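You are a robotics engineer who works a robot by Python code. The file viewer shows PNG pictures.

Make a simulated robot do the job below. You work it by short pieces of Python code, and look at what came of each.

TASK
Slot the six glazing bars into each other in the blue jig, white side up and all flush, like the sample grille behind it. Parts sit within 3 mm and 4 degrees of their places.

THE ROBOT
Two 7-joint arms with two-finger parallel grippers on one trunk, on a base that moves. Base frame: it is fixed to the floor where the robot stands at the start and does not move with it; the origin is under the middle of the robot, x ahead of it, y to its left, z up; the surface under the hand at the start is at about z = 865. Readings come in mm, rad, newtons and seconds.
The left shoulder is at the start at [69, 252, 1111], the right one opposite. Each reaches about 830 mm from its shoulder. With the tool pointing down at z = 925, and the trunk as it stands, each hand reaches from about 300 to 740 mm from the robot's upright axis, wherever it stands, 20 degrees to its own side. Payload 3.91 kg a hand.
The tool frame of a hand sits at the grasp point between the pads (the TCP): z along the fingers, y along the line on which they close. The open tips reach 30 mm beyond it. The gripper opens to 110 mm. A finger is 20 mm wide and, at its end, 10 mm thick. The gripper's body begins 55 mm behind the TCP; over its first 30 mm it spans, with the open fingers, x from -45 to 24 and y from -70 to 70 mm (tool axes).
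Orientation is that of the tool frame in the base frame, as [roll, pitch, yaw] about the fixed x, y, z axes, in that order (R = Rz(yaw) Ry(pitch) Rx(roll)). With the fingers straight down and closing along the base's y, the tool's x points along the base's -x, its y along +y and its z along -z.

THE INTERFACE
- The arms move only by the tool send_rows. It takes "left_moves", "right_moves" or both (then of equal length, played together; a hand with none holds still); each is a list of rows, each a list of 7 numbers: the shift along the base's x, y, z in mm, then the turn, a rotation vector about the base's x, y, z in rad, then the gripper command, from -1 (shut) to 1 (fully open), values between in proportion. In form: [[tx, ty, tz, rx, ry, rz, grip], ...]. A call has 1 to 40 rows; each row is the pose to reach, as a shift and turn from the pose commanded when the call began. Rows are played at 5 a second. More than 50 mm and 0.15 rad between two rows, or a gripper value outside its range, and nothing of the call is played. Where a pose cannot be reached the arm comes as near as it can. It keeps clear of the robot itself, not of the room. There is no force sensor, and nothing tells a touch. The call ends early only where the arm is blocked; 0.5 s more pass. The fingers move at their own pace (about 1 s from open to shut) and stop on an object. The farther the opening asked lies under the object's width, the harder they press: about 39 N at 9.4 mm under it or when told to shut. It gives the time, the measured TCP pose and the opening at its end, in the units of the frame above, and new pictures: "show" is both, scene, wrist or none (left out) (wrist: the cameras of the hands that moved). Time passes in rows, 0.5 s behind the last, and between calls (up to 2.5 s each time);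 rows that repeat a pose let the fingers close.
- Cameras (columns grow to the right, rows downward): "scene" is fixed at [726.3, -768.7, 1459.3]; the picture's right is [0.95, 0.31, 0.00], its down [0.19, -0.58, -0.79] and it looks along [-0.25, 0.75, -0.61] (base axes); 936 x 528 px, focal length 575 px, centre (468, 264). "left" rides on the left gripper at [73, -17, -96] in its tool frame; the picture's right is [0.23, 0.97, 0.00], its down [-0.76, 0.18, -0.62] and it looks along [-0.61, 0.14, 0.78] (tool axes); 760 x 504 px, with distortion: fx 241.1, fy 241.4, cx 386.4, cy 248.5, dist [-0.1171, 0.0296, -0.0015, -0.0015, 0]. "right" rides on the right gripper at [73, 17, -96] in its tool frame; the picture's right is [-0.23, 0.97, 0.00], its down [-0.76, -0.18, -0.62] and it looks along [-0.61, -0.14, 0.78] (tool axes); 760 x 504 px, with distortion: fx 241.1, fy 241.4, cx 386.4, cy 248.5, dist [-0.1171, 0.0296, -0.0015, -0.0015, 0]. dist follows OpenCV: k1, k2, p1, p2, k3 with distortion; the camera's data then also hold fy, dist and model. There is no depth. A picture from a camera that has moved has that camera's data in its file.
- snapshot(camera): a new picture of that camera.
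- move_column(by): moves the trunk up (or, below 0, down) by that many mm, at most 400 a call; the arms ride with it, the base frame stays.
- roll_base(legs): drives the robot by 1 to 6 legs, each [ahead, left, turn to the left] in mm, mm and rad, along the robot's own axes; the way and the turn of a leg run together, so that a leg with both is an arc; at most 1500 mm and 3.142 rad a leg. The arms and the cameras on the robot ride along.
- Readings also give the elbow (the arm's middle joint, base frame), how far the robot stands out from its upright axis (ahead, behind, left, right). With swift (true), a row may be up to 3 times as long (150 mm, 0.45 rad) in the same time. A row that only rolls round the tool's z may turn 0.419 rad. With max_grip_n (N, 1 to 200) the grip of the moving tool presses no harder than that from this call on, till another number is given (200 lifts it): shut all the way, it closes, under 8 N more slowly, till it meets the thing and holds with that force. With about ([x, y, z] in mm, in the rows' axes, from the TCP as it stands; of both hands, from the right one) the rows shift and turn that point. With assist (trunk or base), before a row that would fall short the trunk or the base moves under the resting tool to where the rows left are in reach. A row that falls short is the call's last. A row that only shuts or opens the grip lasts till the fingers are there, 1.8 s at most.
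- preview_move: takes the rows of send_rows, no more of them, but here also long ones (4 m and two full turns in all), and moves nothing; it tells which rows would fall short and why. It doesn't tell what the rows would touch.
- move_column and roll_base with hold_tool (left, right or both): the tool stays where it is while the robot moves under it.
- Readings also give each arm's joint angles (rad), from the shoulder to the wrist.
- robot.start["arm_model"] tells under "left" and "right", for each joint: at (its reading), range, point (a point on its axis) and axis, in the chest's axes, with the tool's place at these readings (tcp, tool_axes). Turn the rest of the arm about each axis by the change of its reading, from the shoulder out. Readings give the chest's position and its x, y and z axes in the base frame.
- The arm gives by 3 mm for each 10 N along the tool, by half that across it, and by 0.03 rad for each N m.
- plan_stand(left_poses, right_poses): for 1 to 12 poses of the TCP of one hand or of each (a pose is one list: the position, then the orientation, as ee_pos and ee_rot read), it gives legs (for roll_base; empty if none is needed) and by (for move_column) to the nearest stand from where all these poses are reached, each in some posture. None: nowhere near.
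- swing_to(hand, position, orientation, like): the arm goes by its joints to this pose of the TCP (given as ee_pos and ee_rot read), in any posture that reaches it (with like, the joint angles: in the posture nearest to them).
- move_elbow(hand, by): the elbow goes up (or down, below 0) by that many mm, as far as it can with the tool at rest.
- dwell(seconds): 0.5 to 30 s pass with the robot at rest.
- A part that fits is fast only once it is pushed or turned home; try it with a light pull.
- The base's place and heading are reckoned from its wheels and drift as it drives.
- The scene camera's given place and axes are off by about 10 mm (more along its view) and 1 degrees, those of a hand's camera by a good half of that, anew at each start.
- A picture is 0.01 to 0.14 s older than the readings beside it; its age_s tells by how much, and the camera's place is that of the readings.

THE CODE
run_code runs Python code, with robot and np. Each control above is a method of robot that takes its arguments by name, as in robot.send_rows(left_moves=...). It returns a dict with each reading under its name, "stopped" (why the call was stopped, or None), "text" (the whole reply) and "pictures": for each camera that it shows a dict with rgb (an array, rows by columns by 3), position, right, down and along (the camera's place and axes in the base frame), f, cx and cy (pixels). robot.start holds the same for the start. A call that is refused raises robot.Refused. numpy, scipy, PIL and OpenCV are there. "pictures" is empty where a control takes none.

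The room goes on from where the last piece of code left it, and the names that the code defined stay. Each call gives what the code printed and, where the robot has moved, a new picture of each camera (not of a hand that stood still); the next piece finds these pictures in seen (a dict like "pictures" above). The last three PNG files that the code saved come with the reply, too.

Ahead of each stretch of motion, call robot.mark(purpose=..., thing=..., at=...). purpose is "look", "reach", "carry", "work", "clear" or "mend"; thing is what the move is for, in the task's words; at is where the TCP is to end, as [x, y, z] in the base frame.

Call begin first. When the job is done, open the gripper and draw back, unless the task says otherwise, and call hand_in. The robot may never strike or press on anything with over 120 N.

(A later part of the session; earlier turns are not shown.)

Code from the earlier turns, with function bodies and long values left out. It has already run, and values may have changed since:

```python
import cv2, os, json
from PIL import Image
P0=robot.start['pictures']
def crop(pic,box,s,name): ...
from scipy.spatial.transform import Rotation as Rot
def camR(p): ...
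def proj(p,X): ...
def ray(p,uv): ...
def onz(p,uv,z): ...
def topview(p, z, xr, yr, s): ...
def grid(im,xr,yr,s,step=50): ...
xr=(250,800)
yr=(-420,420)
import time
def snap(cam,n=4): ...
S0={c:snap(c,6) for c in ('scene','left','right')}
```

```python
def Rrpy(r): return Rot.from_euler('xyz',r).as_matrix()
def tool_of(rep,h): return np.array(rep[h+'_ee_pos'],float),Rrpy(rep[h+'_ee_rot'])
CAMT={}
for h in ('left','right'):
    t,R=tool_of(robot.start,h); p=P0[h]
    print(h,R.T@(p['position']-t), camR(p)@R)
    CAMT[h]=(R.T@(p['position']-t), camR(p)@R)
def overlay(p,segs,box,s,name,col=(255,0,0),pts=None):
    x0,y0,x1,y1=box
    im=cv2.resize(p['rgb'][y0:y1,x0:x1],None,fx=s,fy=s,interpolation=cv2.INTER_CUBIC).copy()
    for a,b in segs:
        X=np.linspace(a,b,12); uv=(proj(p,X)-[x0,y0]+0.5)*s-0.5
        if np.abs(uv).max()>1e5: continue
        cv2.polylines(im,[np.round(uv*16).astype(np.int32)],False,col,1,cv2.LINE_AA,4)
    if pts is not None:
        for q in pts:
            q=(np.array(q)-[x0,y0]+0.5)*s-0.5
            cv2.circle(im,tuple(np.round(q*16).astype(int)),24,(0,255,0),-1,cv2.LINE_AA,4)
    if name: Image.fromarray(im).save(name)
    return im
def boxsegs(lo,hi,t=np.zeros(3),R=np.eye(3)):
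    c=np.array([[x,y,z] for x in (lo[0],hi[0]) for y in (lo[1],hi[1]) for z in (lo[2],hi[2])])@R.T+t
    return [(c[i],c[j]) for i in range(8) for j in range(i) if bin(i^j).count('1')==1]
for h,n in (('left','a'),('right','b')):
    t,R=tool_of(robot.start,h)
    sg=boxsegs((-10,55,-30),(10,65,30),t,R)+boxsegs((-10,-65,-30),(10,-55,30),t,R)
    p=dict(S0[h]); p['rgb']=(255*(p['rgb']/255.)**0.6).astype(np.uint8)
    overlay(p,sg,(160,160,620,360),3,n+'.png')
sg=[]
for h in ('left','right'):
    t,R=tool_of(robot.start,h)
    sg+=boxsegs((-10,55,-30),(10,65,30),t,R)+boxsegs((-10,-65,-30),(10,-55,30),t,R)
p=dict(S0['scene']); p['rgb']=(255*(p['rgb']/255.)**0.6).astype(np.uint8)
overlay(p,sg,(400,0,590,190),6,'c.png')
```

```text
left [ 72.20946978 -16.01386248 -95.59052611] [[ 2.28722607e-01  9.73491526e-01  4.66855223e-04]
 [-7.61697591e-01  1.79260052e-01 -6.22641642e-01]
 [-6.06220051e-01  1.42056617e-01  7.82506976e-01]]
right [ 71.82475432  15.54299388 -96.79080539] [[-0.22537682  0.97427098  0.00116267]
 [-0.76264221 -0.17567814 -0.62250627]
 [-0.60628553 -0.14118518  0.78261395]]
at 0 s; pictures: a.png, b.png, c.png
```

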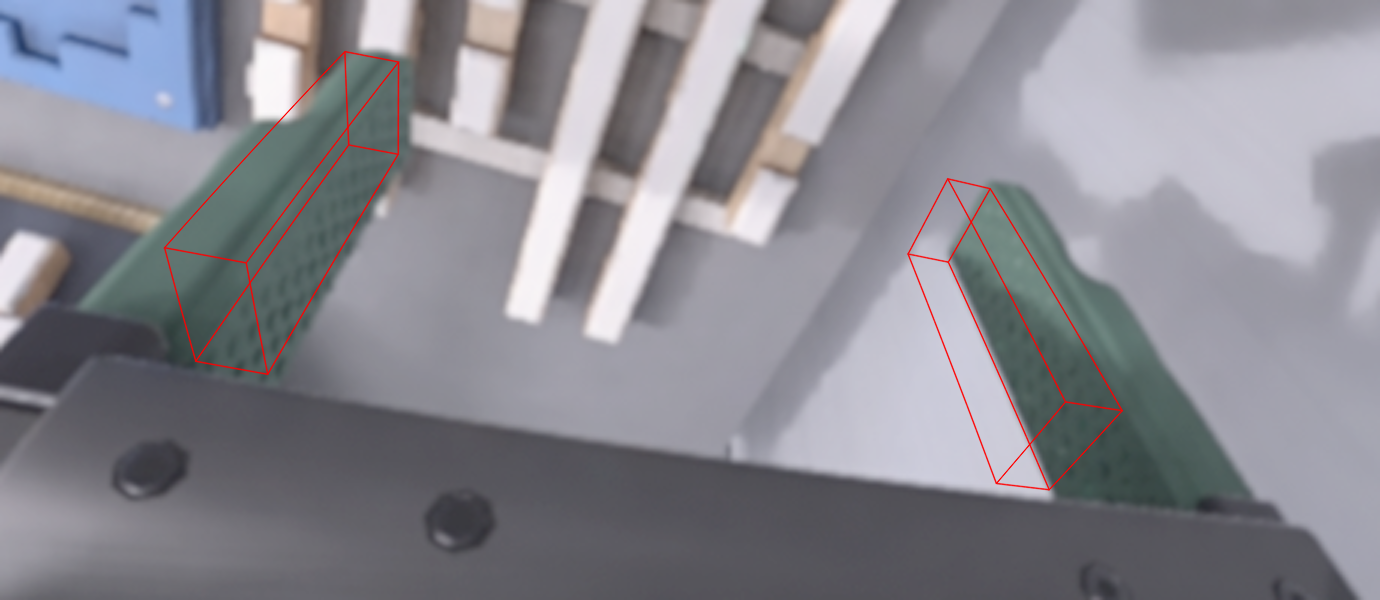

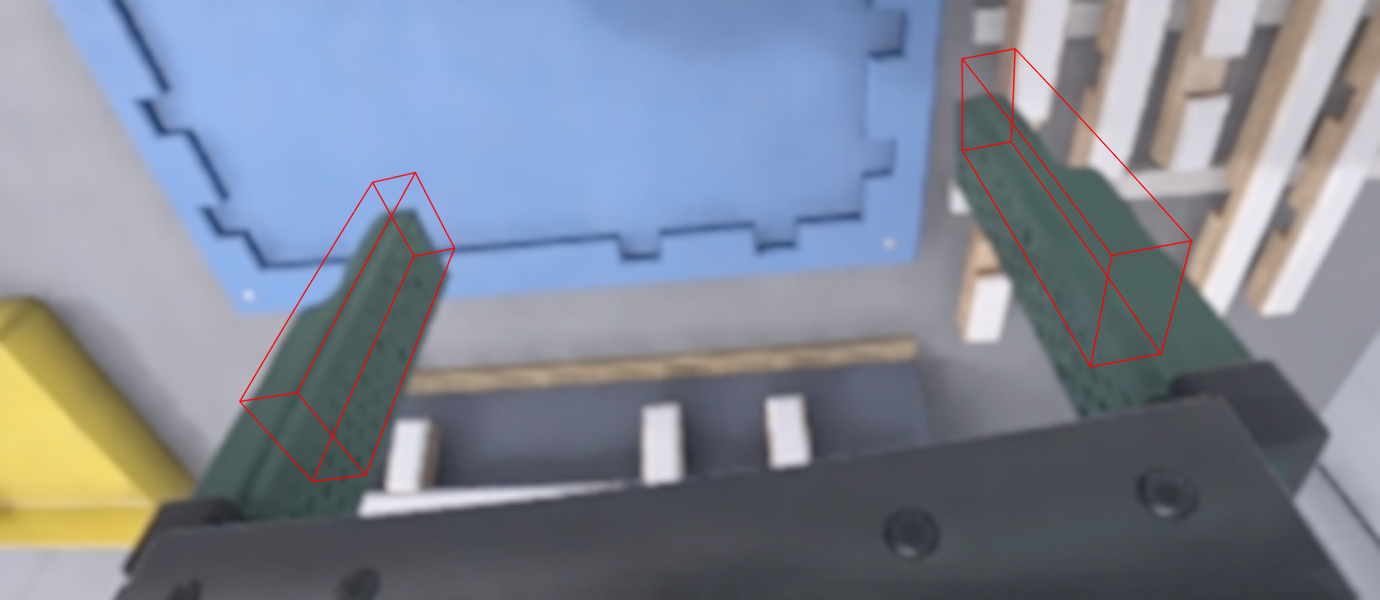

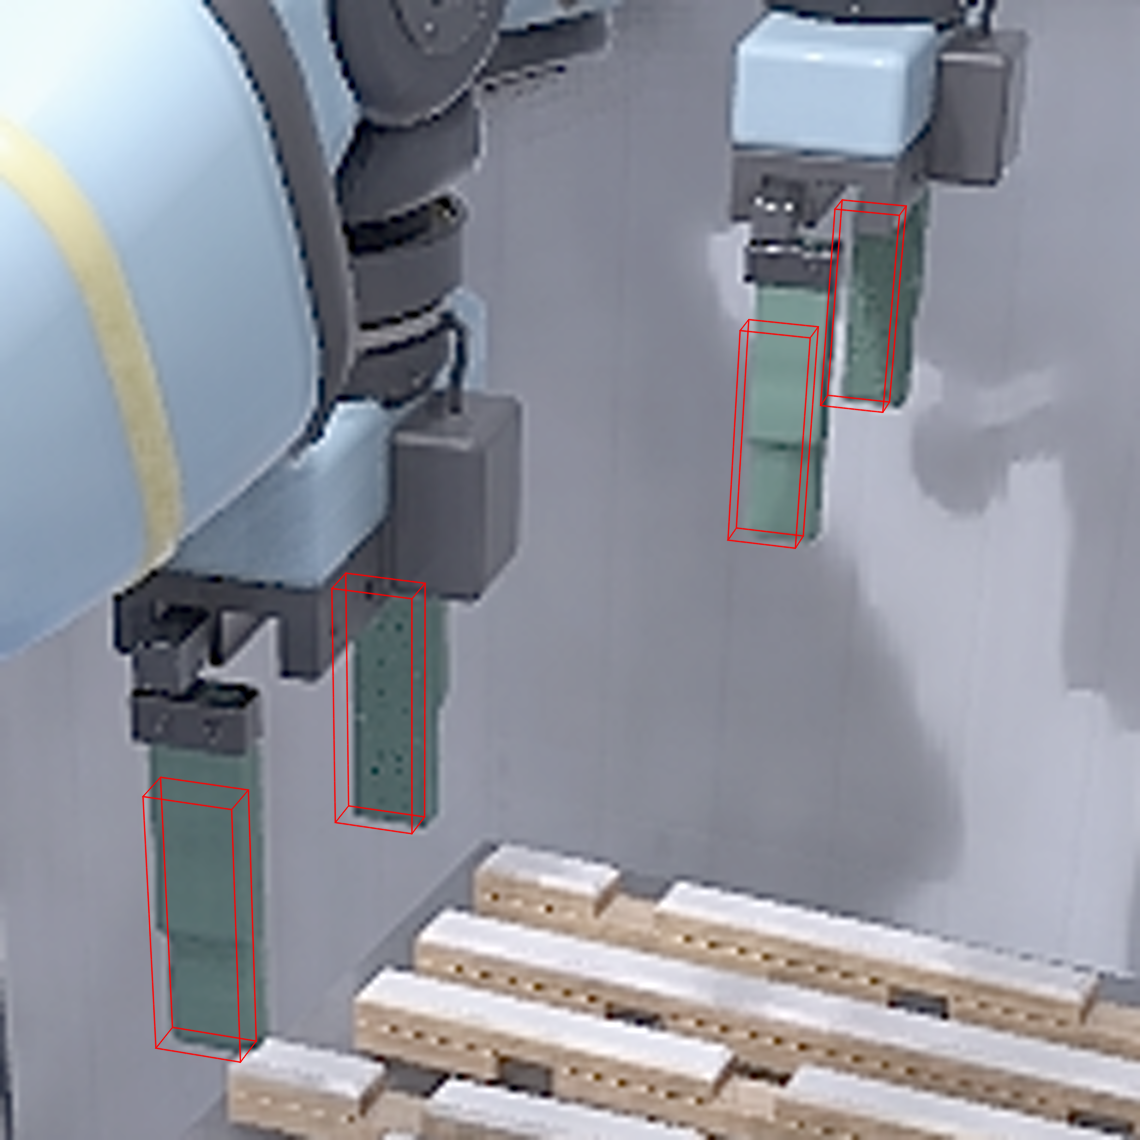

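```python
lib = r'''
from scipy.ndimage import map_coordinates, gaussian_filter1d
def Rz(a): c,s=np.cos(a),np.sin(a); return np.array([[c,-s,0],[s,c,0],[0,0,1.]])
def rv(v): return cv2.Rodrigues(np.asarray(v,float))[0]
# bars: notch kinds listed in jig order; sgn: +1 if the bar's local +x is the jig's +u (short) / +v (long)
BARS={1:('L','TTB',+1),2:('S','BBT',+1),3:('S','TTT',+1),4:('L','BTB',-1),5:('L','BBB',+1),6:('S','TBT',+1)}
def notches(P,b):
    k,pat,sg=BARS[b]
    pos=[P['L1'],P['L2'],P['L3']] if k=='S' else [sg*P['S1'],sg*P['S2'],sg*P['S3']]
    return (P['lenS'] if k=='S' else P['lenL']),list(zip(pos,pat))
def spans(P,b,kind):
    L,ns=notches(P,b); c=sorted(p for p,k in ns if k==kind); e=[-L/2]
    for p in c: e+=[p-P['wn']/2,p+P['wn']/2]
    e.append(L/2); return [(e[i],e[i+1]) for i in range(0,len(e),2)]
def pose6(P,n): # x y z yaw roll pitch
    return np.array([P[n+'x'],P[n+'y'],P[n+'z']]), Rz(P[n+'a'])@rv([P.get(n+'r',0),P.get(n+'p',0),0])
def toolpose(P,V,h):
    t,R=V['tool'][h]; n='T%s%s'%(V['stop'][h],h[0])
    if n+'0' in P:
        t=t+np.array([P[n+str(i)] for i in range(3)]); R=rv([P[n+str(i)] for i in range(3,6)])@R
    return t,R
def barpose(P,V,b):
    st=V['bars'][b]
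    t,R=pose6(P,st[0])
    if len(st)>1:   # held: pose is in the flipped tool frame (z up)
        tt,RR=toolpose(P,V,st[1]); RR=RR@np.diag([-1.,1,-1]); return tt+RR@t,RR@R
    return t,R
def campose(P,V):
    c=V['cam']; d=np.array([P['c'+c+str(i)] for i in range(6)])
    if c=='scene': return V['pic']['position']+d[:3], camR(V['pic'])@rv(d[3:]).T
    t,R=toolpose(P,V,c); pc,Rc=CAMT[c]
    return t+R@(pc+d[:3]), Rc@rv(d[3:]).T@R.T
def fitpic(P,V):
    pos,R=campose(P,V); p=dict(V['pic']); p.update(position=pos,right=R[0],down=R[1],along=R[2]); return p
def jig_outline(P):
    a,b,da,db,w=P['a'],P['b'],P['slS']/2,P['slL']/2,P['ws']/2
    Ls=[P['L1'],P['L2'],P['L3']]; Ss=[P['S3'],P['S2'],P['S1']]
    o=[(-a,-b)]
    for u in Ls: o+=[(u-w,-b),(u-w,-db),(u+w,-db),(u+w,-b)]
    o.append((a,-b))
    for v in Ss: o+=[(a,v-w),(da,v-w),(da,v+w),(a,v+w)]
    o.append((a,b))
    for u in Ls[::-1]: o+=[(u+w,b),(u+w,db),(u-w,db),(u-w,b)]
    o.append((-a,b))
    for v in Ss[::-1]: o+=[(-a,v+w),(-da,v+w),(-da,v-w),(-a,v-w)]
    return np.array(o)
def jig_segs(P):
    o=jig_outline(P); n=len(o); A=np.c_[o,np.zeros(n)]; B=np.roll(A,-1,0); dz=np.array([0,0,-P['dj']])
    S=np.concatenate([np.stack([A,B],1),np.stack([A+dz,B+dz],1)])
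    t,R=pose6(P,'j'); return S@R.T+t
def bar_local(P,b):
    w=P['w']/2; h=P['h']; S=[]
    for a,c in spans(P,b,'T'):
        S+=[[(a,-w,0),(c,-w,0)],[(c,-w,0),(c,w,0)],[(c,w,0),(a,w,0)],[(a,w,0),(a,-w,0)]]
    for a,c in spans(P,b,'B'):
        S+=[[(a,-w,-h),(c,-w,-h)],[(c,w,-h),(a,w,-h)]]
    return np.array(S,float)
def bar_segs(P,V,b):
    t,R=barpose(P,V,b); return bar_local(P,b)@R.T+t
def fing_segs(P,V,h):
    t,R=toolpose(P,V,h); g=V['gw'][h]/2+P['fg']; fx=P['fx']; fz=P['fz']; ft=P['ft']; S=[]
    for s in (-1,1):
        S+=[[(-fx,s*g,-25),(-fx,s*g,fz-3)],[(-fx+2,s*g,fz),(fx-2,s*g,fz)],[(fx,s*(g+1.5),fz),(fx,s*(g+ft-1.5),fz)],[(fx,s*(g+ft),fz-3),(fx,s*(g+ft),14)]]
    return np.array(S,float)@R.T+t
def segs_of(P,V,obj):
    if obj=='jig': return jig_segs(P)
    if obj in('left','right'): return fing_segs(P,V,obj)
    return bar_segs(P,V,obj)
def screws(P):
    t,R=pose6(P,'j'); return np.array([[i*P['sa'],j*P['sb'],P['sz']] for i,j in((-1,-1),(1,-1),(1,1),(-1,1))])@R.T+t
def boxes(P,V,m=0.0):
    B=[]; w=P['w']/2; h=P['h']
    for b in V['bars']:
        t,R=barpose(P,V,b)
        for a,c in spans(P,b,'T'): B.append((b,t,R,np.array([a,-w,-h/2]),np.array([c,w,0])))
        for a,c in spans(P,b,'B'): B.append((b,t,R,np.array([a,-w,-h]),np.array([c,w,-h/2])))
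    for hd in('left','right'):
        t,R=toolpose(P,V,hd); g=V['gw'][hd]/2
        for s in(-1,1):
            for lo,hi in(((-10.5,g,10),(10.5,g+10.5,30.5)),((-10.5,g,-55),(10.5,g+17,13)),((-13,g-3,-60),(13,g+20,-37))):
                lo=np.array(lo,float);hi=np.array(hi,float)
                if s<0: lo[1],hi[1]=-hi[1],-lo[1]
                B.append((hd,t,R,lo,hi))
        if V['cam']!=hd:
            B.append((hd+'b',t,R,np.array([-50,-70,-130.]),np.array([30,70,-52.])))
            B.append((hd+'b',t,R,np.array([20,-45,-140.]),np.array([100,45,-75.])))
            B.append((hd+'b',t,R,np.array([-55,-55,-290.]),np.array([55,55,-120.])))
    return B
def hitdist(o,D,B,skip=()):
    best=np.full(len(D),np.inf); who=np.full(len(D),-1)
    for i,(n,t,R,lo,hi) in enumerate(B):
        if n in skip: continue
        ol=R.T@(o-t); dl=D@R; dl=np.where(np.abs(dl)<1e-9,1e-9,dl)
        t1=(lo-ol)/dl; t2=(hi-ol)/dl
        tn=np.minimum(t1,t2).max(1); tf=np.maximum(t1,t2).min(1)
        ok=(tn<tf)&(tn>0)&(tn<best); best[ok]=tn[ok]; who[ok]=i
    return best,who
def chan(V,k):
    if k not in V['ch']:
        f=V['pic'].get('rgbf',V['pic']['rgb']).astype(np.float32)
        V['ch'][k]={'min':lambda:f.min(2),'lum':lambda:f@np.array([.3,.5,.2],np.float32),'R':lambda:f[...,0],'nR':lambda:255-f[...,0]*.7-f[...,2]*.3}[k]()
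    return V['ch'][k]
def inmask(V,uv):
    H,W=V['pic']['rgb'].shape[:2]; u=np.round(uv).astype(int)
    ok=(u[...,0]>=3)&(u[...,0]<W-3)&(u[...,1]>=3)&(u[...,1]<H-3)
    return ok&V['mask'][np.clip(u[...,1],0,H-1),np.clip(u[...,0],0,W-1)]
def measure(P,V,objs,rad=3.0,step=2.5):
    p=fitpic(P,V); o=p['position']; Rc=camR(p); B=boxes(P,V); out={}
    p0=dict(p); p0.update(position=np.zeros(3),right=[1,0,0],down=[0,1,0],along=[0,0,1])
    for obj in objs:
        S=segs_of(P,V,obj); rec=[]
        for i,(a,b) in enumerate(S):
            e=(b-a); Ln=np.linalg.norm(e); e=e/Ln; mid=(a+b)/2; up=np.array([0,0,1.]); thr=6; rr=rad
            if obj=='jig':
                n=len(S)//2; wn=np.cross(up,e); face=wn@(o-mid)/abs((o-mid)[2])
                apx=face*P['dj']*p['f']/np.linalg.norm(o-mid)*abs((o-mid)[2])/np.linalg.norm(o-mid)
                if i<n:
                    ins=-wn; ch='lum'
                    if face>0 and apx>1.2: kind='jt'
                    elif face<-0.05: kind='jh'; thr=2.0
                    else: continue
                else:
                    if apx<1.2: continue
                    ins=wn; ch='lum'; kind='jb'; thr=3
            elif obj in('left','right'):
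                t,R=toolpose(P,V,obj); s=-1 if i<4 else 1
                ins=R@np.array([(1,0,-.0),(0,0,-1),(0,0,-1),(0,-s,0)][i%4],float); ch='nR'; kind='f'; thr=4
            else:
                nt=4*len(spans(P,obj,'T')); t,R=barpose(P,V,obj); up=R[:,2]; inw=np.cross(up,e)
                if i<nt: ins=inw; ch='min'; kind='wf' if inw@(o-mid)<0 else 'wh'
                else:
                    if V['cam']==V['bars'][obj][-1] or inw@(o-mid)/np.linalg.norm(o-mid)>-0.2: continue
                    ins=up; ch='R'; kind='wb'
            X=np.linspace(a,b,40); z=(X-o)@Rc[2]; okz=z>0.35*np.linalg.norm(X-o,axis=1)
            if okz.sum()<2: continue
            uv=proj(p,X[okz]); lp=np.r_[0,np.cumsum(np.linalg.norm(np.diff(uv,axis=0),axis=1))]
            if lp[-1]<5.2: continue
            ss=np.linspace(2.5,lp[-1]-2.5,max(1,int((lp[-1]-5)/step)+1)) if lp[-1]>5+step else np.array([lp[-1]/2])
            X=np.stack([np.interp(ss,lp,X[okz][:,k]) for k in range(3)],1)
            uv=proj(p,X); tg=proj(p,X+e*.5)-uv; tg/=np.linalg.norm(tg,axis=1,keepdims=True)
            nr=np.stack([-tg[:,1],tg[:,0]],1); sg=np.sign(((proj(p,X+ins*.5)-uv)*nr).sum(1)); nr*=sg[:,None]
            ok=inmask(V,uv)&inmask(V,uv+nr*rr)&inmask(V,uv-nr*rr)
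            if not ok.any(): continue
            dist=np.linalg.norm(X-o,axis=1)
            for k1,k2 in((0,0),(3.5,0),(-3.5,0),(0,3),(0,-3)):
                D=ray(p,uv+nr*k1+tg*k2); hd,_=hitdist(o,D,B,skip=(obj,)); ok&=hd>dist-(0 if obj!='jig' else -12)
            if obj not in('jig','left','right'):
                Xi=X+ins*.3; D=Xi-o; dd=np.linalg.norm(D,axis=1); hd,_=hitdist(o,D/dd[:,None],B); ok&=hd>dd-1.5
                if kind in('wh','wf'):  # no white behind it
                    D=ray(p,uv-nr*2.5); hd,wh=hitdist(o,D,B)
                    for j in np.where(np.isfinite(hd))[0]:
                        n_,t_,R_,lo_,hi_=B[wh[j]]
                        if hi_[2]==0 and (R_.T@(o+D[j]*hd[j]-t_))[2]>-1.0 and hd[j]>dist[j]-1: ok[j]=False
            if not ok.any(): continue
            uv,nr,tg,sg=uv[ok],nr[ok],tg[ok],sg[ok]
            ts=np.arange(-rr-2,rr+2.01,.25); im=chan(V,ch); pr=0
            for k2 in(-1,0,1):
                q=uv[:,None]+nr[:,None]*ts[None,:,None]+tg[:,None]*k2*.8
                pr=pr+map_coordinates(im,[q[...,1],q[...,0]],order=1,mode='nearest')/3
            g=gaussian_filter1d(pr,2.5,axis=1,order=1)*4
            gw=g*np.exp(-.5*(ts/(rr*1.2))**2); gw[:,np.abs(ts)>rr+.01]=-1e9
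            for j in range(len(uv)):
                k=gw[j].argmax()
                for it in range(6):
                    if 0<k<len(ts)-1:
                        if g[j,k+1]>g[j,k]: k+=1
                        elif g[j,k-1]>g[j,k]: k-=1
                if abs(ts[k])>rr or g[j,k]<thr: continue
                y0,y1,y2=g[j,k-1:k+2]; den=y0-2*y1+y2
                if den>=0: continue
                d=ts[k]+.25*.5*(y0-y2)/den; q=uv[j]+nr[j]*d
                rec.append((i,q[0],q[1],nr[j,0],nr[j,1],kind,g[j,k]))
        if rec:
            q=np.array([r[1:3] for r in rec]); nr=np.array([r[3:5] for r in rec])
            d=ray(p0,q); d2=ray(p0,q+nr*.5)
            out[obj]=dict(i=np.array([r[0] for r in rec]),uv=q,d=d,dd=(d2-d)*2,kind=[r[5] for r in rec],g=np.array([r[6] for r in rec]))
            m=out[obj]; m['ks']=sorted(set(m['kind'])); m['ki']=np.array([m['ks'].index(k) for k in m['kind']])
            m['sig']=np.array([SIG[k] for k in m['kind']])*np.sqrt(np.maximum(1,np.bincount(m['i'])[m['i']]/8.))
    return out
SIG=dict(jt=.4,jb=.7,jh=.8,f=1.0,wf=.35,wh=.35,wb=.8)
def edge_res(P,V,obj,m,cp):
    o,Rc=cp; S=(segs_of(P,V,obj)-o)@Rc.T; n=np.cross(S[:,0],S[:,1])[m['i']]
    r=(n*m['d']).sum(1)/(n*m['dd']).sum(1)     # px, + = measured lies inside
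    return r-np.array([P.get('b'+V['cam'][0]+k,0) for k in m['ks']])[m['ki']]
def view_res(P,V):
    cp=campose(P,V); out=[np.zeros(0)]
    for obj,m in V['m'].items(): out.append(edge_res(P,V,obj,m,cp)/m['sig'])
    if V.get('scr') or V.get('pts'):
        p=fitpic(P,V)
        if V.get('scr'):
            X=screws(P)
            for k,uv in V['scr'].items(): out.append((proj(p,X[k])-uv)/.25)
        for fn,uv,sg in V.get('pts',[]): out.append((proj(p,fn(P,V))-uv)/sg)
    return np.concatenate(out)
class Rec(dict):
    def __init__(s,d): super().__init__(d); s.used=set()
    def __getitem__(s,k): s.used.add(k); return dict.__getitem__(s,k)
    def get(s,k,d=None): s.used.add(k); return dict.get(s,k,d)
def solve(P,PR,views,free=None,iters=6,verbose=True,c=2.0):
    used=[]
    for V in views:
        r=Rec(P); view_res(r,V); used.append({k for k in r.used if k in PR and (free is None or k in free)})
    names=sorted(set().union(*used)); ix={k:i for i,k in enumerate(names)}; N=len(names)
    for it in range(iters):
        H=np.diag([1/PR[k][1]**2 for k in names]); g=np.array([(P[k]-PR[k][0])/PR[k][1]**2 for k in names]); tot=0;cnt=0
        for V,us in zip(views,used):
            us=sorted(us)
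            if not us: continue
            r=view_res(P,V); J=np.empty((len(r),len(us)))
            for j,k in enumerate(us):
                v=P[k]; e=1e-5; P[k]=v+e; J[:,j]=(view_res(P,V)-r)/e; P[k]=v
            w=1/(1+(r/c)**2); ii=[ix[k] for k in us]
            H[np.ix_(ii,ii)]+=J.T@(J*w[:,None]); g[ii]+=J.T@(w*r); tot+=(w*r*r).sum(); cnt+=len(r)
        C=np.linalg.inv(H); d=-C@g
        for k,x in zip(names,d): P[k]+=x
        if np.max(np.abs(d)/np.sqrt(np.diag(C)))<.1: break
    if verbose: print('fit rms',round(np.sqrt(tot/max(cnt,1)),3),'n',cnt,'params',N)
    return dict(zip(names,np.sqrt(np.diag(C))))
def find_screws(P,V,which=range(4),rad=6):
    p=fitpic(P,V); im=chan(V,'R'); V['scr']={}; X=screws(P); B=boxes(P,V)
    for k in which:
        if (X[k]-p['position'])@p['along']<.35*np.linalg.norm(X[k]-p['position']): continue
        uv=proj(p,X[k])
        if not(inmask(V,uv+rad+3) and inmask(V,uv-rad-3)): continue
        if np.isfinite(hitdist(p['position'],ray(p,uv+np.array([[0,0],[8,0],[-8,0],[0,8],[0,-8]])),B)[0]).any(): continue
        r0=3.2*p['f']/np.linalg.norm(X[k]-p['position'])+2.5; rr=max(rad,r0)
        for it in range(4):
            u,v=np.round(uv).astype(int); R_=int(rr+3)
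            if min(u,v)<R_: break
            yy,xx=np.mgrid[v-R_:v+R_+1,u-R_:u+R_+1]; a=im[v-R_:v+R_+1,u-R_:u+R_+1]
            if a.shape!=xx.shape: break
            d=np.hypot(xx-uv[0],yy-uv[1]); bg=np.median(a[(d>rr-1)&(d<rr+1.5)]); mx=a[d<rr].max()
            w=np.clip(a-bg-.25*(mx-bg),0,.5*(mx-bg))*(d<rr)
            if mx-bg<12: break
            uv=np.array([(w*xx).sum(),(w*yy).sum()])/w.sum(); rr=r0
        else: V['scr'][k]=uv
def show(P,V,box,s,name,objs=None,gam=1.0,pts=True):
    p=fitpic(P,V); p['rgb']=(255*(p['rgb']/255.)**gam).astype(np.uint8); sg=[]
    for obj in (objs if objs is not None else ['jig']+list(V['bars'])+([V['cam']] if V['cam']!='scene' else [])):
        S=segs_of(P,V,obj)
        if obj=='jig': S=S[:len(S)//2]
        elif obj not in('left','right'): S=S[:4*len(spans(P,obj,'T'))]
        sg+=[x for x in S if (((x-p['position'])@p['along'])>.3*np.linalg.norm(x-p['position'],axis=1)).all()]
    q=[u for m in V['m'].values() for u in m['uv']]+list(V.get('scr',{}).values()) if pts else None
    return overlay(p,sg,box,s,name,pts=q)
def bodymask(cam):
    m=np.ones((504,760),np.uint8)
    poly={'left':[(0,470),(115,335),(160,262),(200,262),(215,277),(400,305),(600,326),(660,400),(760,460),(760,504),(0,504)],
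          'right':[(100,504),(175,395),(205,325),(400,310),(560,282),(590,275),(612,305),(620,365),(760,480),(760,504)]}[cam]
    cv2.fillPoly(m,[np.array(poly,np.int32)],0); return m>0
def mkview(cam,pic,rep,stop,bars):
    V=dict(cam=cam,pic=pic,tool={h:tool_of(rep,h) for h in('left','right')},gw={h:rep[h+'_gripper_width'] for h in('left','right')},stop=dict(stop),bars=dict(bars),ch={},m={})
    V['mask']=bodymask(cam) if cam!='scene' else np.ones((528,936),bool); return V
def setp(k,v,s): P[k]=float(v); PR[k]=(float(v),float(s))
def addstop(n,h,st=.6,sr=.0015):
    for i in range(6): setp('T%s%s%d'%(n,h[0],i),0,st if i<3 else sr)
def addbar(n,x,y,z,a,st=10,sz=5,sa=.05,sr=.002):
    for k,v,s in(('x',x,st),('y',y,st),('z',z,sz),('a',a,sa),('r',0,sr),('p',0,sr)): setp(n+k,v,s)
'''
open('lib.py','w').write(lib); exec(lib)
P={};PR={}
for c in('scene','left','right'):
    for i in range(6): setp('c'+c+str(i),0,(10 if i<3 else .015) if c=='scene' else (5 if i<3 else .009))
    for k in SIG: setp('b'+c[0]+k,0,.4)
for k,v,s in[('jx',490,20),('jy',-177,20),('jz',876,10),('ja',-.126,.05),('dj',6,3),('a',133,5),('b',182,5),('slS',298,5),('slL',396,5),('ws',23,2),
  ('L1',-88,5),('L2',26,5),('L3',94,5),('S1',139,5),('S2',60,5),('S3',-108,5),('sa',151,5),('sb',201,5),('sz',.7,.5),
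  ('w',20,2),('h',22,3),('wn',22,2),('lenS',295,5),('lenL',393,5),('fg',.4,.4),('fx',9.6,.3),('fz',29.6,.3),('ft',9.2,.6)]: setp(k,v,s)
addstop(0,'left');addstop(0,'right')
bars0={b:('r%d'%b,) for b in range(1,7)}
for b,(x,y) in {1:(552,80),2:(556,126),3:(497,182),4:(563,230),5:(569,280),6:(524,340)}.items(): addbar('r%d'%b,x,y,892,-.125)
VS=[mkview(c,S0[c],robot.start,{'left':0,'right':0},bars0) for c in('scene','left','right')]
vs,vl,vr=VS
for V in VS: find_screws(P,V,rad=8); print(V['cam'],V['scr'],proj(fitpic(P,V),screws(P)).round(1).tolist())
# triangulate a few bar corners for the height
def tri(obs):
    A=np.zeros((3,3));b=np.zeros(3)
    for p,uv in obs:
        d=ray(p,uv)[0]; M=np.eye(3)-np.outer(d,d); A+=M; b+=M@p['position']
    return np.linalg.solve(A,b)
print(tri([(S0['scene'],(484.2,141.0)),(S0['left'],(528.5,29.5))]),tri([(S0['scene'],(659,192.4)),(S0['left'],(365.5,274))]))
show(P,vs,(240,120,680,500),3,'a.png');show(P,vl,(60,0,560,290),2.6,'b.png');show(P,vr,(90,0,760,290),2,'c.png');
```

```text
scene {0: array([271.29796911, 371.72083305]), 1: array([477.44035067, 456.1809528 ]), 2: array([578.75925643, 263.99999581]), 3: array([419.08409016, 219.61650459])} [[272.0, 369.8], [477.4, 455.0], [579.1, 263.0], [419.6, 219.6]]
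left {2: array([214.12653429, 192.64193257])} [[-89628.0, -67852.0], [-428.9, 6.3], [212.5, 196.6], [170.0, -134.6]]
right {0: array([128.62727634,  68.5704871 ]), 1: array([242.39400857, 258.08739803]), 2: array([456.08060695, 240.66888192])} [[125.3, 60.7], [241.5, 256.6], [458.4, 238.9], [475.4, 8.0]]
[378.62326352 378.19839061 881.84792601] [774.61524451 272.60334122 878.67324865]
at 0 s; pictures: a.png, b.png, c.png
```

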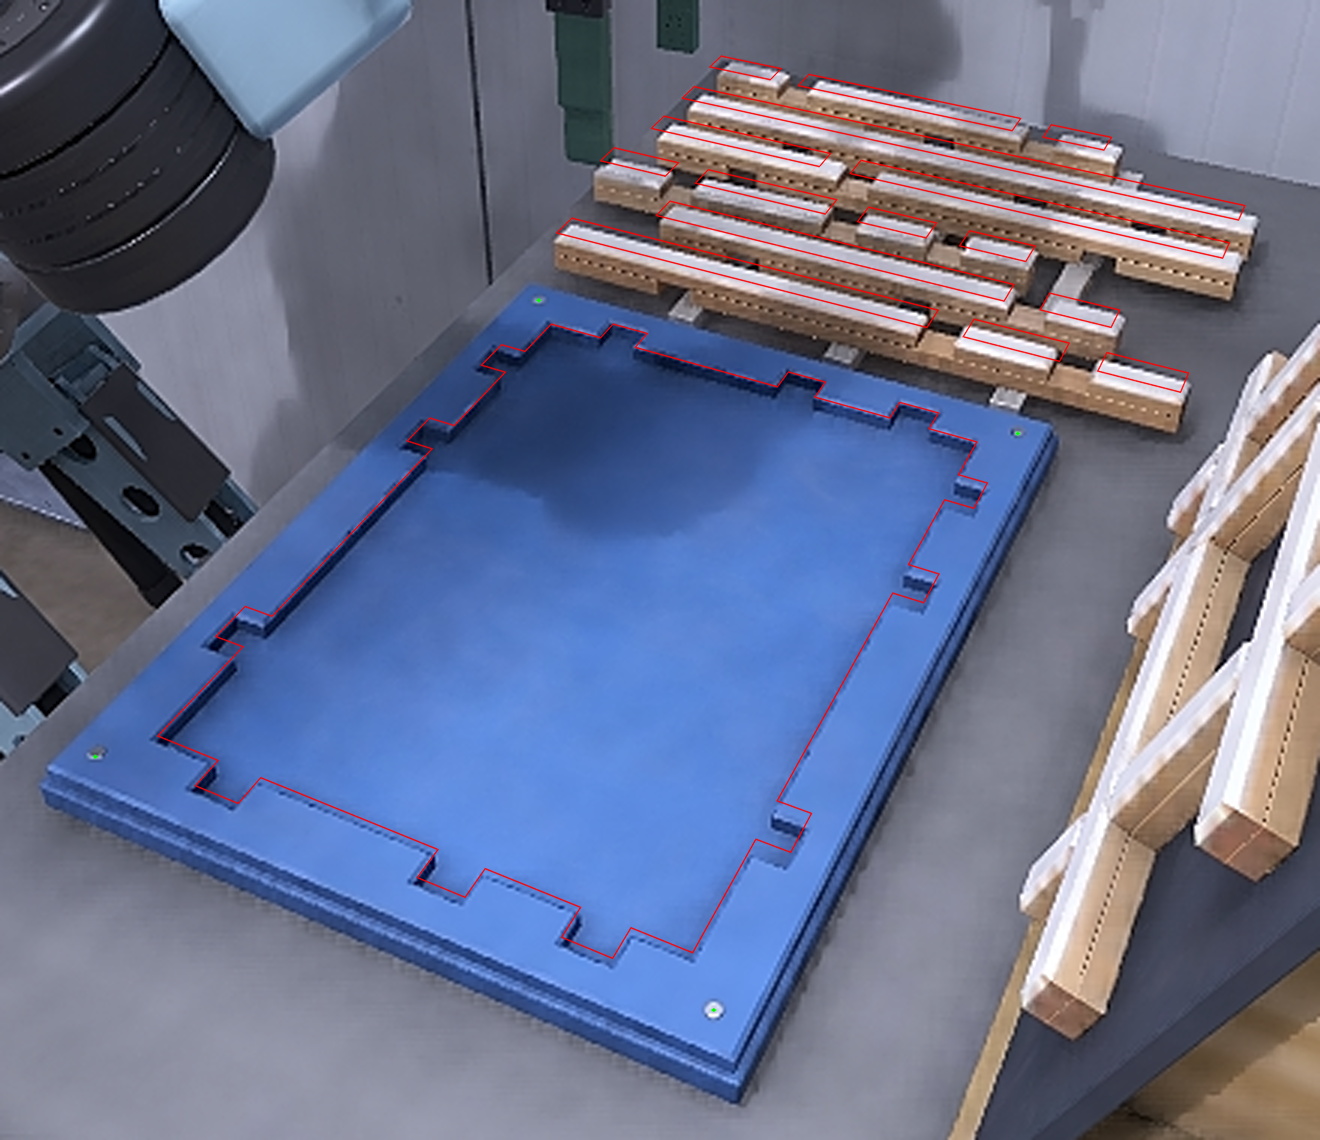

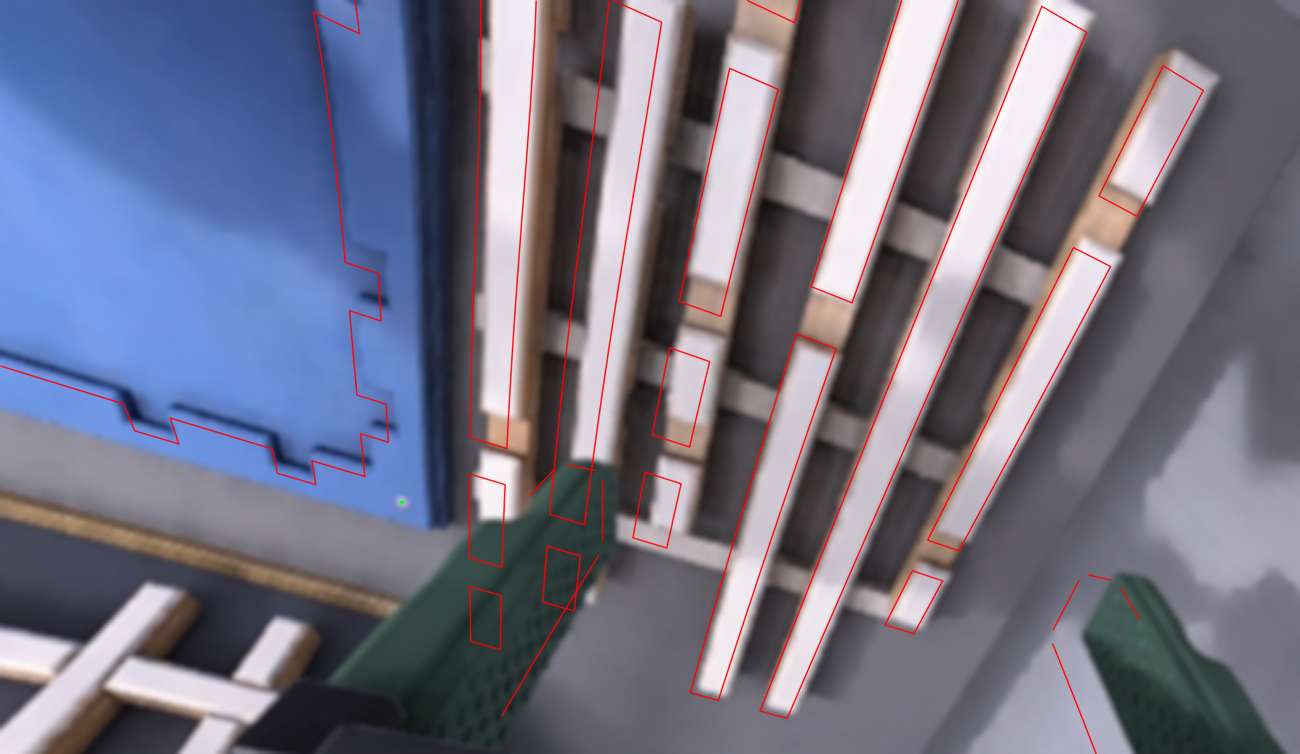

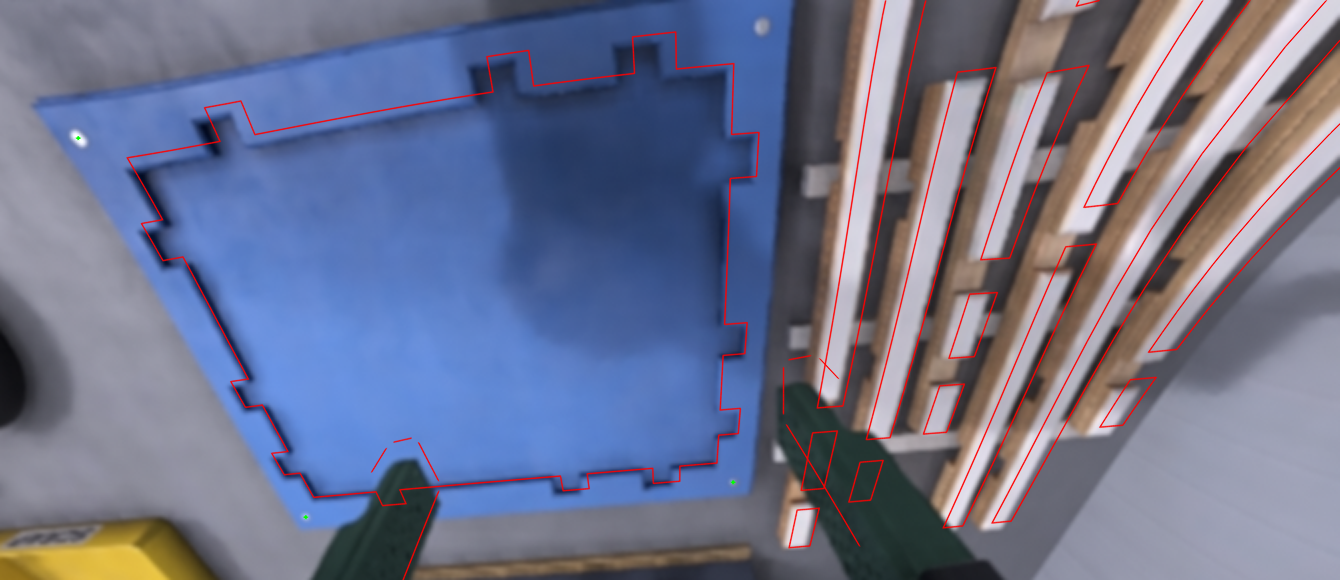

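```python
def cz(x,y,o,s): return np.array([o[0]+(x+.5)/s-.5,o[1]+(y+.5)/s-.5])
def jp(f):
    def g(P,V):
        t,R=pose6(P,'j'); return t+R@np.r_[f(P),0]
    return g
def bp(b,sx,sy):
    def g(P,V):
        t,R=barpose(P,V,b); return t+R@np.array([sx*notches(P,b)[0]/2,sy*P['w']/2,0])
    return g
def fp(h,sx,sy):
    def g(P,V):
        t,R=toolpose(P,V,h); return t+R@np.array([sx*10,sy*V['gw'][h]/2,30])
    return g
pts=[]
for f,xy in [(lambda P:(-P['a'],-P['b']),(203,667)),(lambda P:(P['a'],-P['b']),(927,962)),(lambda P:(P['a'],P['b']),(1300,268)),(lambda P:(-P['a'],P['b']),(730,112))]: pts.append((jp(f),cz(*xy,(240,200),4),.7))
for k,s,xy in [('S3',1,(315,500)),('S3',-1,(272,543)),('S2',1,(562,242)),('S2',-1,(533,276)),('S1',1,(657,147)),('S1',-1,(634,171))]:
    pts.append((jp(lambda P,k=k,s=s:(-P['slS']/2,P[k]+s*P['ws']/2)),cz(*xy,(240,200),4),.7))
for k,s,xy in [('L1',-1,(813,112)),('L1',1,(862,121)),('L2',-1,(1047,173)),('L2',1,(1098,185)),('L3',-1,(1197,215)),('L3',1,(1253,231))]:
    pts.append((jp(lambda P,k=k,s=s:(P[k]+s*P['ws']/2,P['slL']/2)),cz(*xy,(240,200),4),.7))
for b,(p,q) in {1:((100,708),(157,648)),2:((452,638),(497,588)),3:((230,482),(292,430)),4:((442,362),(493,313)),5:((545,262),(595,215)),6:((642,150),(693,108))}.items():
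    pts+=[(bp(b,-1,-1),cz(*p,(415,130),10),.7),(bp(b,-1,1),cz(*q,(415,130),10),.7)]
for b,(p,q) in {1:((992,945),(1020,880)),2:((773,722),(803,660)),3:((480,498),(508,440)),4:((1172,510),(1195,455)),5:((1228,382),(1247,325)),6:((770,143),(795,92))}.items():
    pts+=[(bp(b,1,-1),cz(*p,(535,160),10),.7),(bp(b,1,1),cz(*q,(535,160),10),.7)]
vs['pts']=pts
vl['pts']=[(bp(*k),cz(*xy,(220,0),4),.7) for k,xy in {(6,-1,-1):(1168,76),(6,-1,1):(1238,119),(6,1,-1):(735,948),(6,1,1):(777,968),(5,-1,1):(1045,22),(5,1,-1):(538,1088),(5,1,1):(582,1098),(4,1,-1):(434,1060),(4,1,1):(478,1072),(3,1,-1):(365,805),(3,1,1):(412,818)}.items()]
vl['pts']+=[(fp('left',*k),cz(*xy,(160,160),3),1.5) for k,xy in {(-1,-1):(412,152),(1,-1):(410,55),(-1,1):(948,255),(1,1):(992,182)}.items()]
vr['pts']=[(fp('right',*k),cz(*xy,(160,160),3),1.5) for k,xy in {(-1,-1):(451,275),(1,-1):(415,210),(-1,1):(957,183),(1,1):(957,100)}.items()]
vr['pts']+=[(bp(*k),cz(*xy,(90,0),2),1) for k,xy in {(2,-1,-1):(945,85),(2,-1,1):(986,78),(5,1,1):(1000,527),(1,1,-1):(789,548),(1,1,1):(811,545)}.items()]
vr['scr'][3]=np.array([470.6,13.])
for b in range(1,7): setp('r%dz'%b,882,8)
sd=solve(P,PR,VS,iters=15,c=5)
def pr(keys,sd={}): print('  '.join('%s=%.*f(%.*f)'%(k,4 if abs(PR[k][1])<.11 else 2,P[k],4 if abs(PR[k][1])<.11 else 2,sd.get(k,0)) for k in keys))
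G=['jx','jy','jz','ja','dj','a','b','slS','slL','ws','L1','L2','L3','S1','S2','S3','sa','sb','w','h','wn','lenS','lenL','fg','fx','fz','ft']
def rep(sd):
    pr(G,sd)
    for c in('scene','left','right'): pr(['c'+c+str(i) for i in range(6)],sd)
    for c in 'slr': pr(['b'+c+k for k in SIG],sd)
rep(sd)
show(P,vs,(240,120,680,500),3,'a.png');show(P,vl,(60,0,560,290),2.6,'b.png');show(P,vr,(90,0,760,290),2,'c.png');
```

```text
fit rms 0.611 n 146 params 87
jx=488.08(1.15)  jy=-180.23(1.13)  jz=873.95(1.64)  ja=-0.1159(0.0036)  dj=6.00(0.00)  a=133.48(0.80)  b=182.18(1.02)  slS=298.70(1.77)  slL=398.86(2.39)  ws=23.61(0.72)  L1=-88.62(1.09)  L2=24.39(0.95)  L3=93.67(0.99)  S1=134.84(1.39)  S2=56.23(1.18)  S3=-112.54(1.06)  sa=150.19(0.67)  sb=199.99(0.91)  w=21.36(0.50)  h=22.00(0.00)  wn=22.00(0.00)  lenS=296.34(1.37)  lenL=395.98(1.69)  fg=0.40(0.00)  fx=9.60(0.00)  fz=29.60(0.00)  ft=9.20(0.00)
cscene0=0.50(3.40)  cscene1=4.20(3.49)  cscene2=-3.18(2.25)  cscene3=-0.0017(0.0017)  cscene4=-0.0016(0.0016)  cscene5=0.0077(0.0036)
cleft0=-4.75(0.83)  cleft1=-2.87(0.93)  cleft2=6.88(0.93)  cleft3=0.0095(0.0045)  cleft4=-0.0038(0.0047)  cleft5=0.0075(0.0040)
cright0=6.10(0.73)  cright1=2.79(0.68)  cright2=3.19(0.90)  cright3=0.0073(0.0025)  cright4=0.0002(0.0025)  cright5=-0.0034(0.0037)
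bsjt=0.00(0.00)  bsjb=0.00(0.00)  bsjh=0.00(0.00)  bsf=0.00(0.00)  bswf=0.00(0.00)  bswh=0.00(0.00)  bswb=0.00(0.00)
bljt=0.00(0.00)  bljb=0.00(0.00)  bljh=0.00(0.00)  blf=0.00(0.00)  blwf=0.00(0.00)  blwh=0.00(0.00)  blwb=0.00(0.00)
brjt=0.00(0.00)  brjb=0.00(0.00)  brjh=0.00(0.00)  brf=0.00(0.00)  brwf=0.00(0.00)  brwh=0.00(0.00)  brwb=0.00(0.00)
at 0 s; pictures: a.png, b.png, c.png
```

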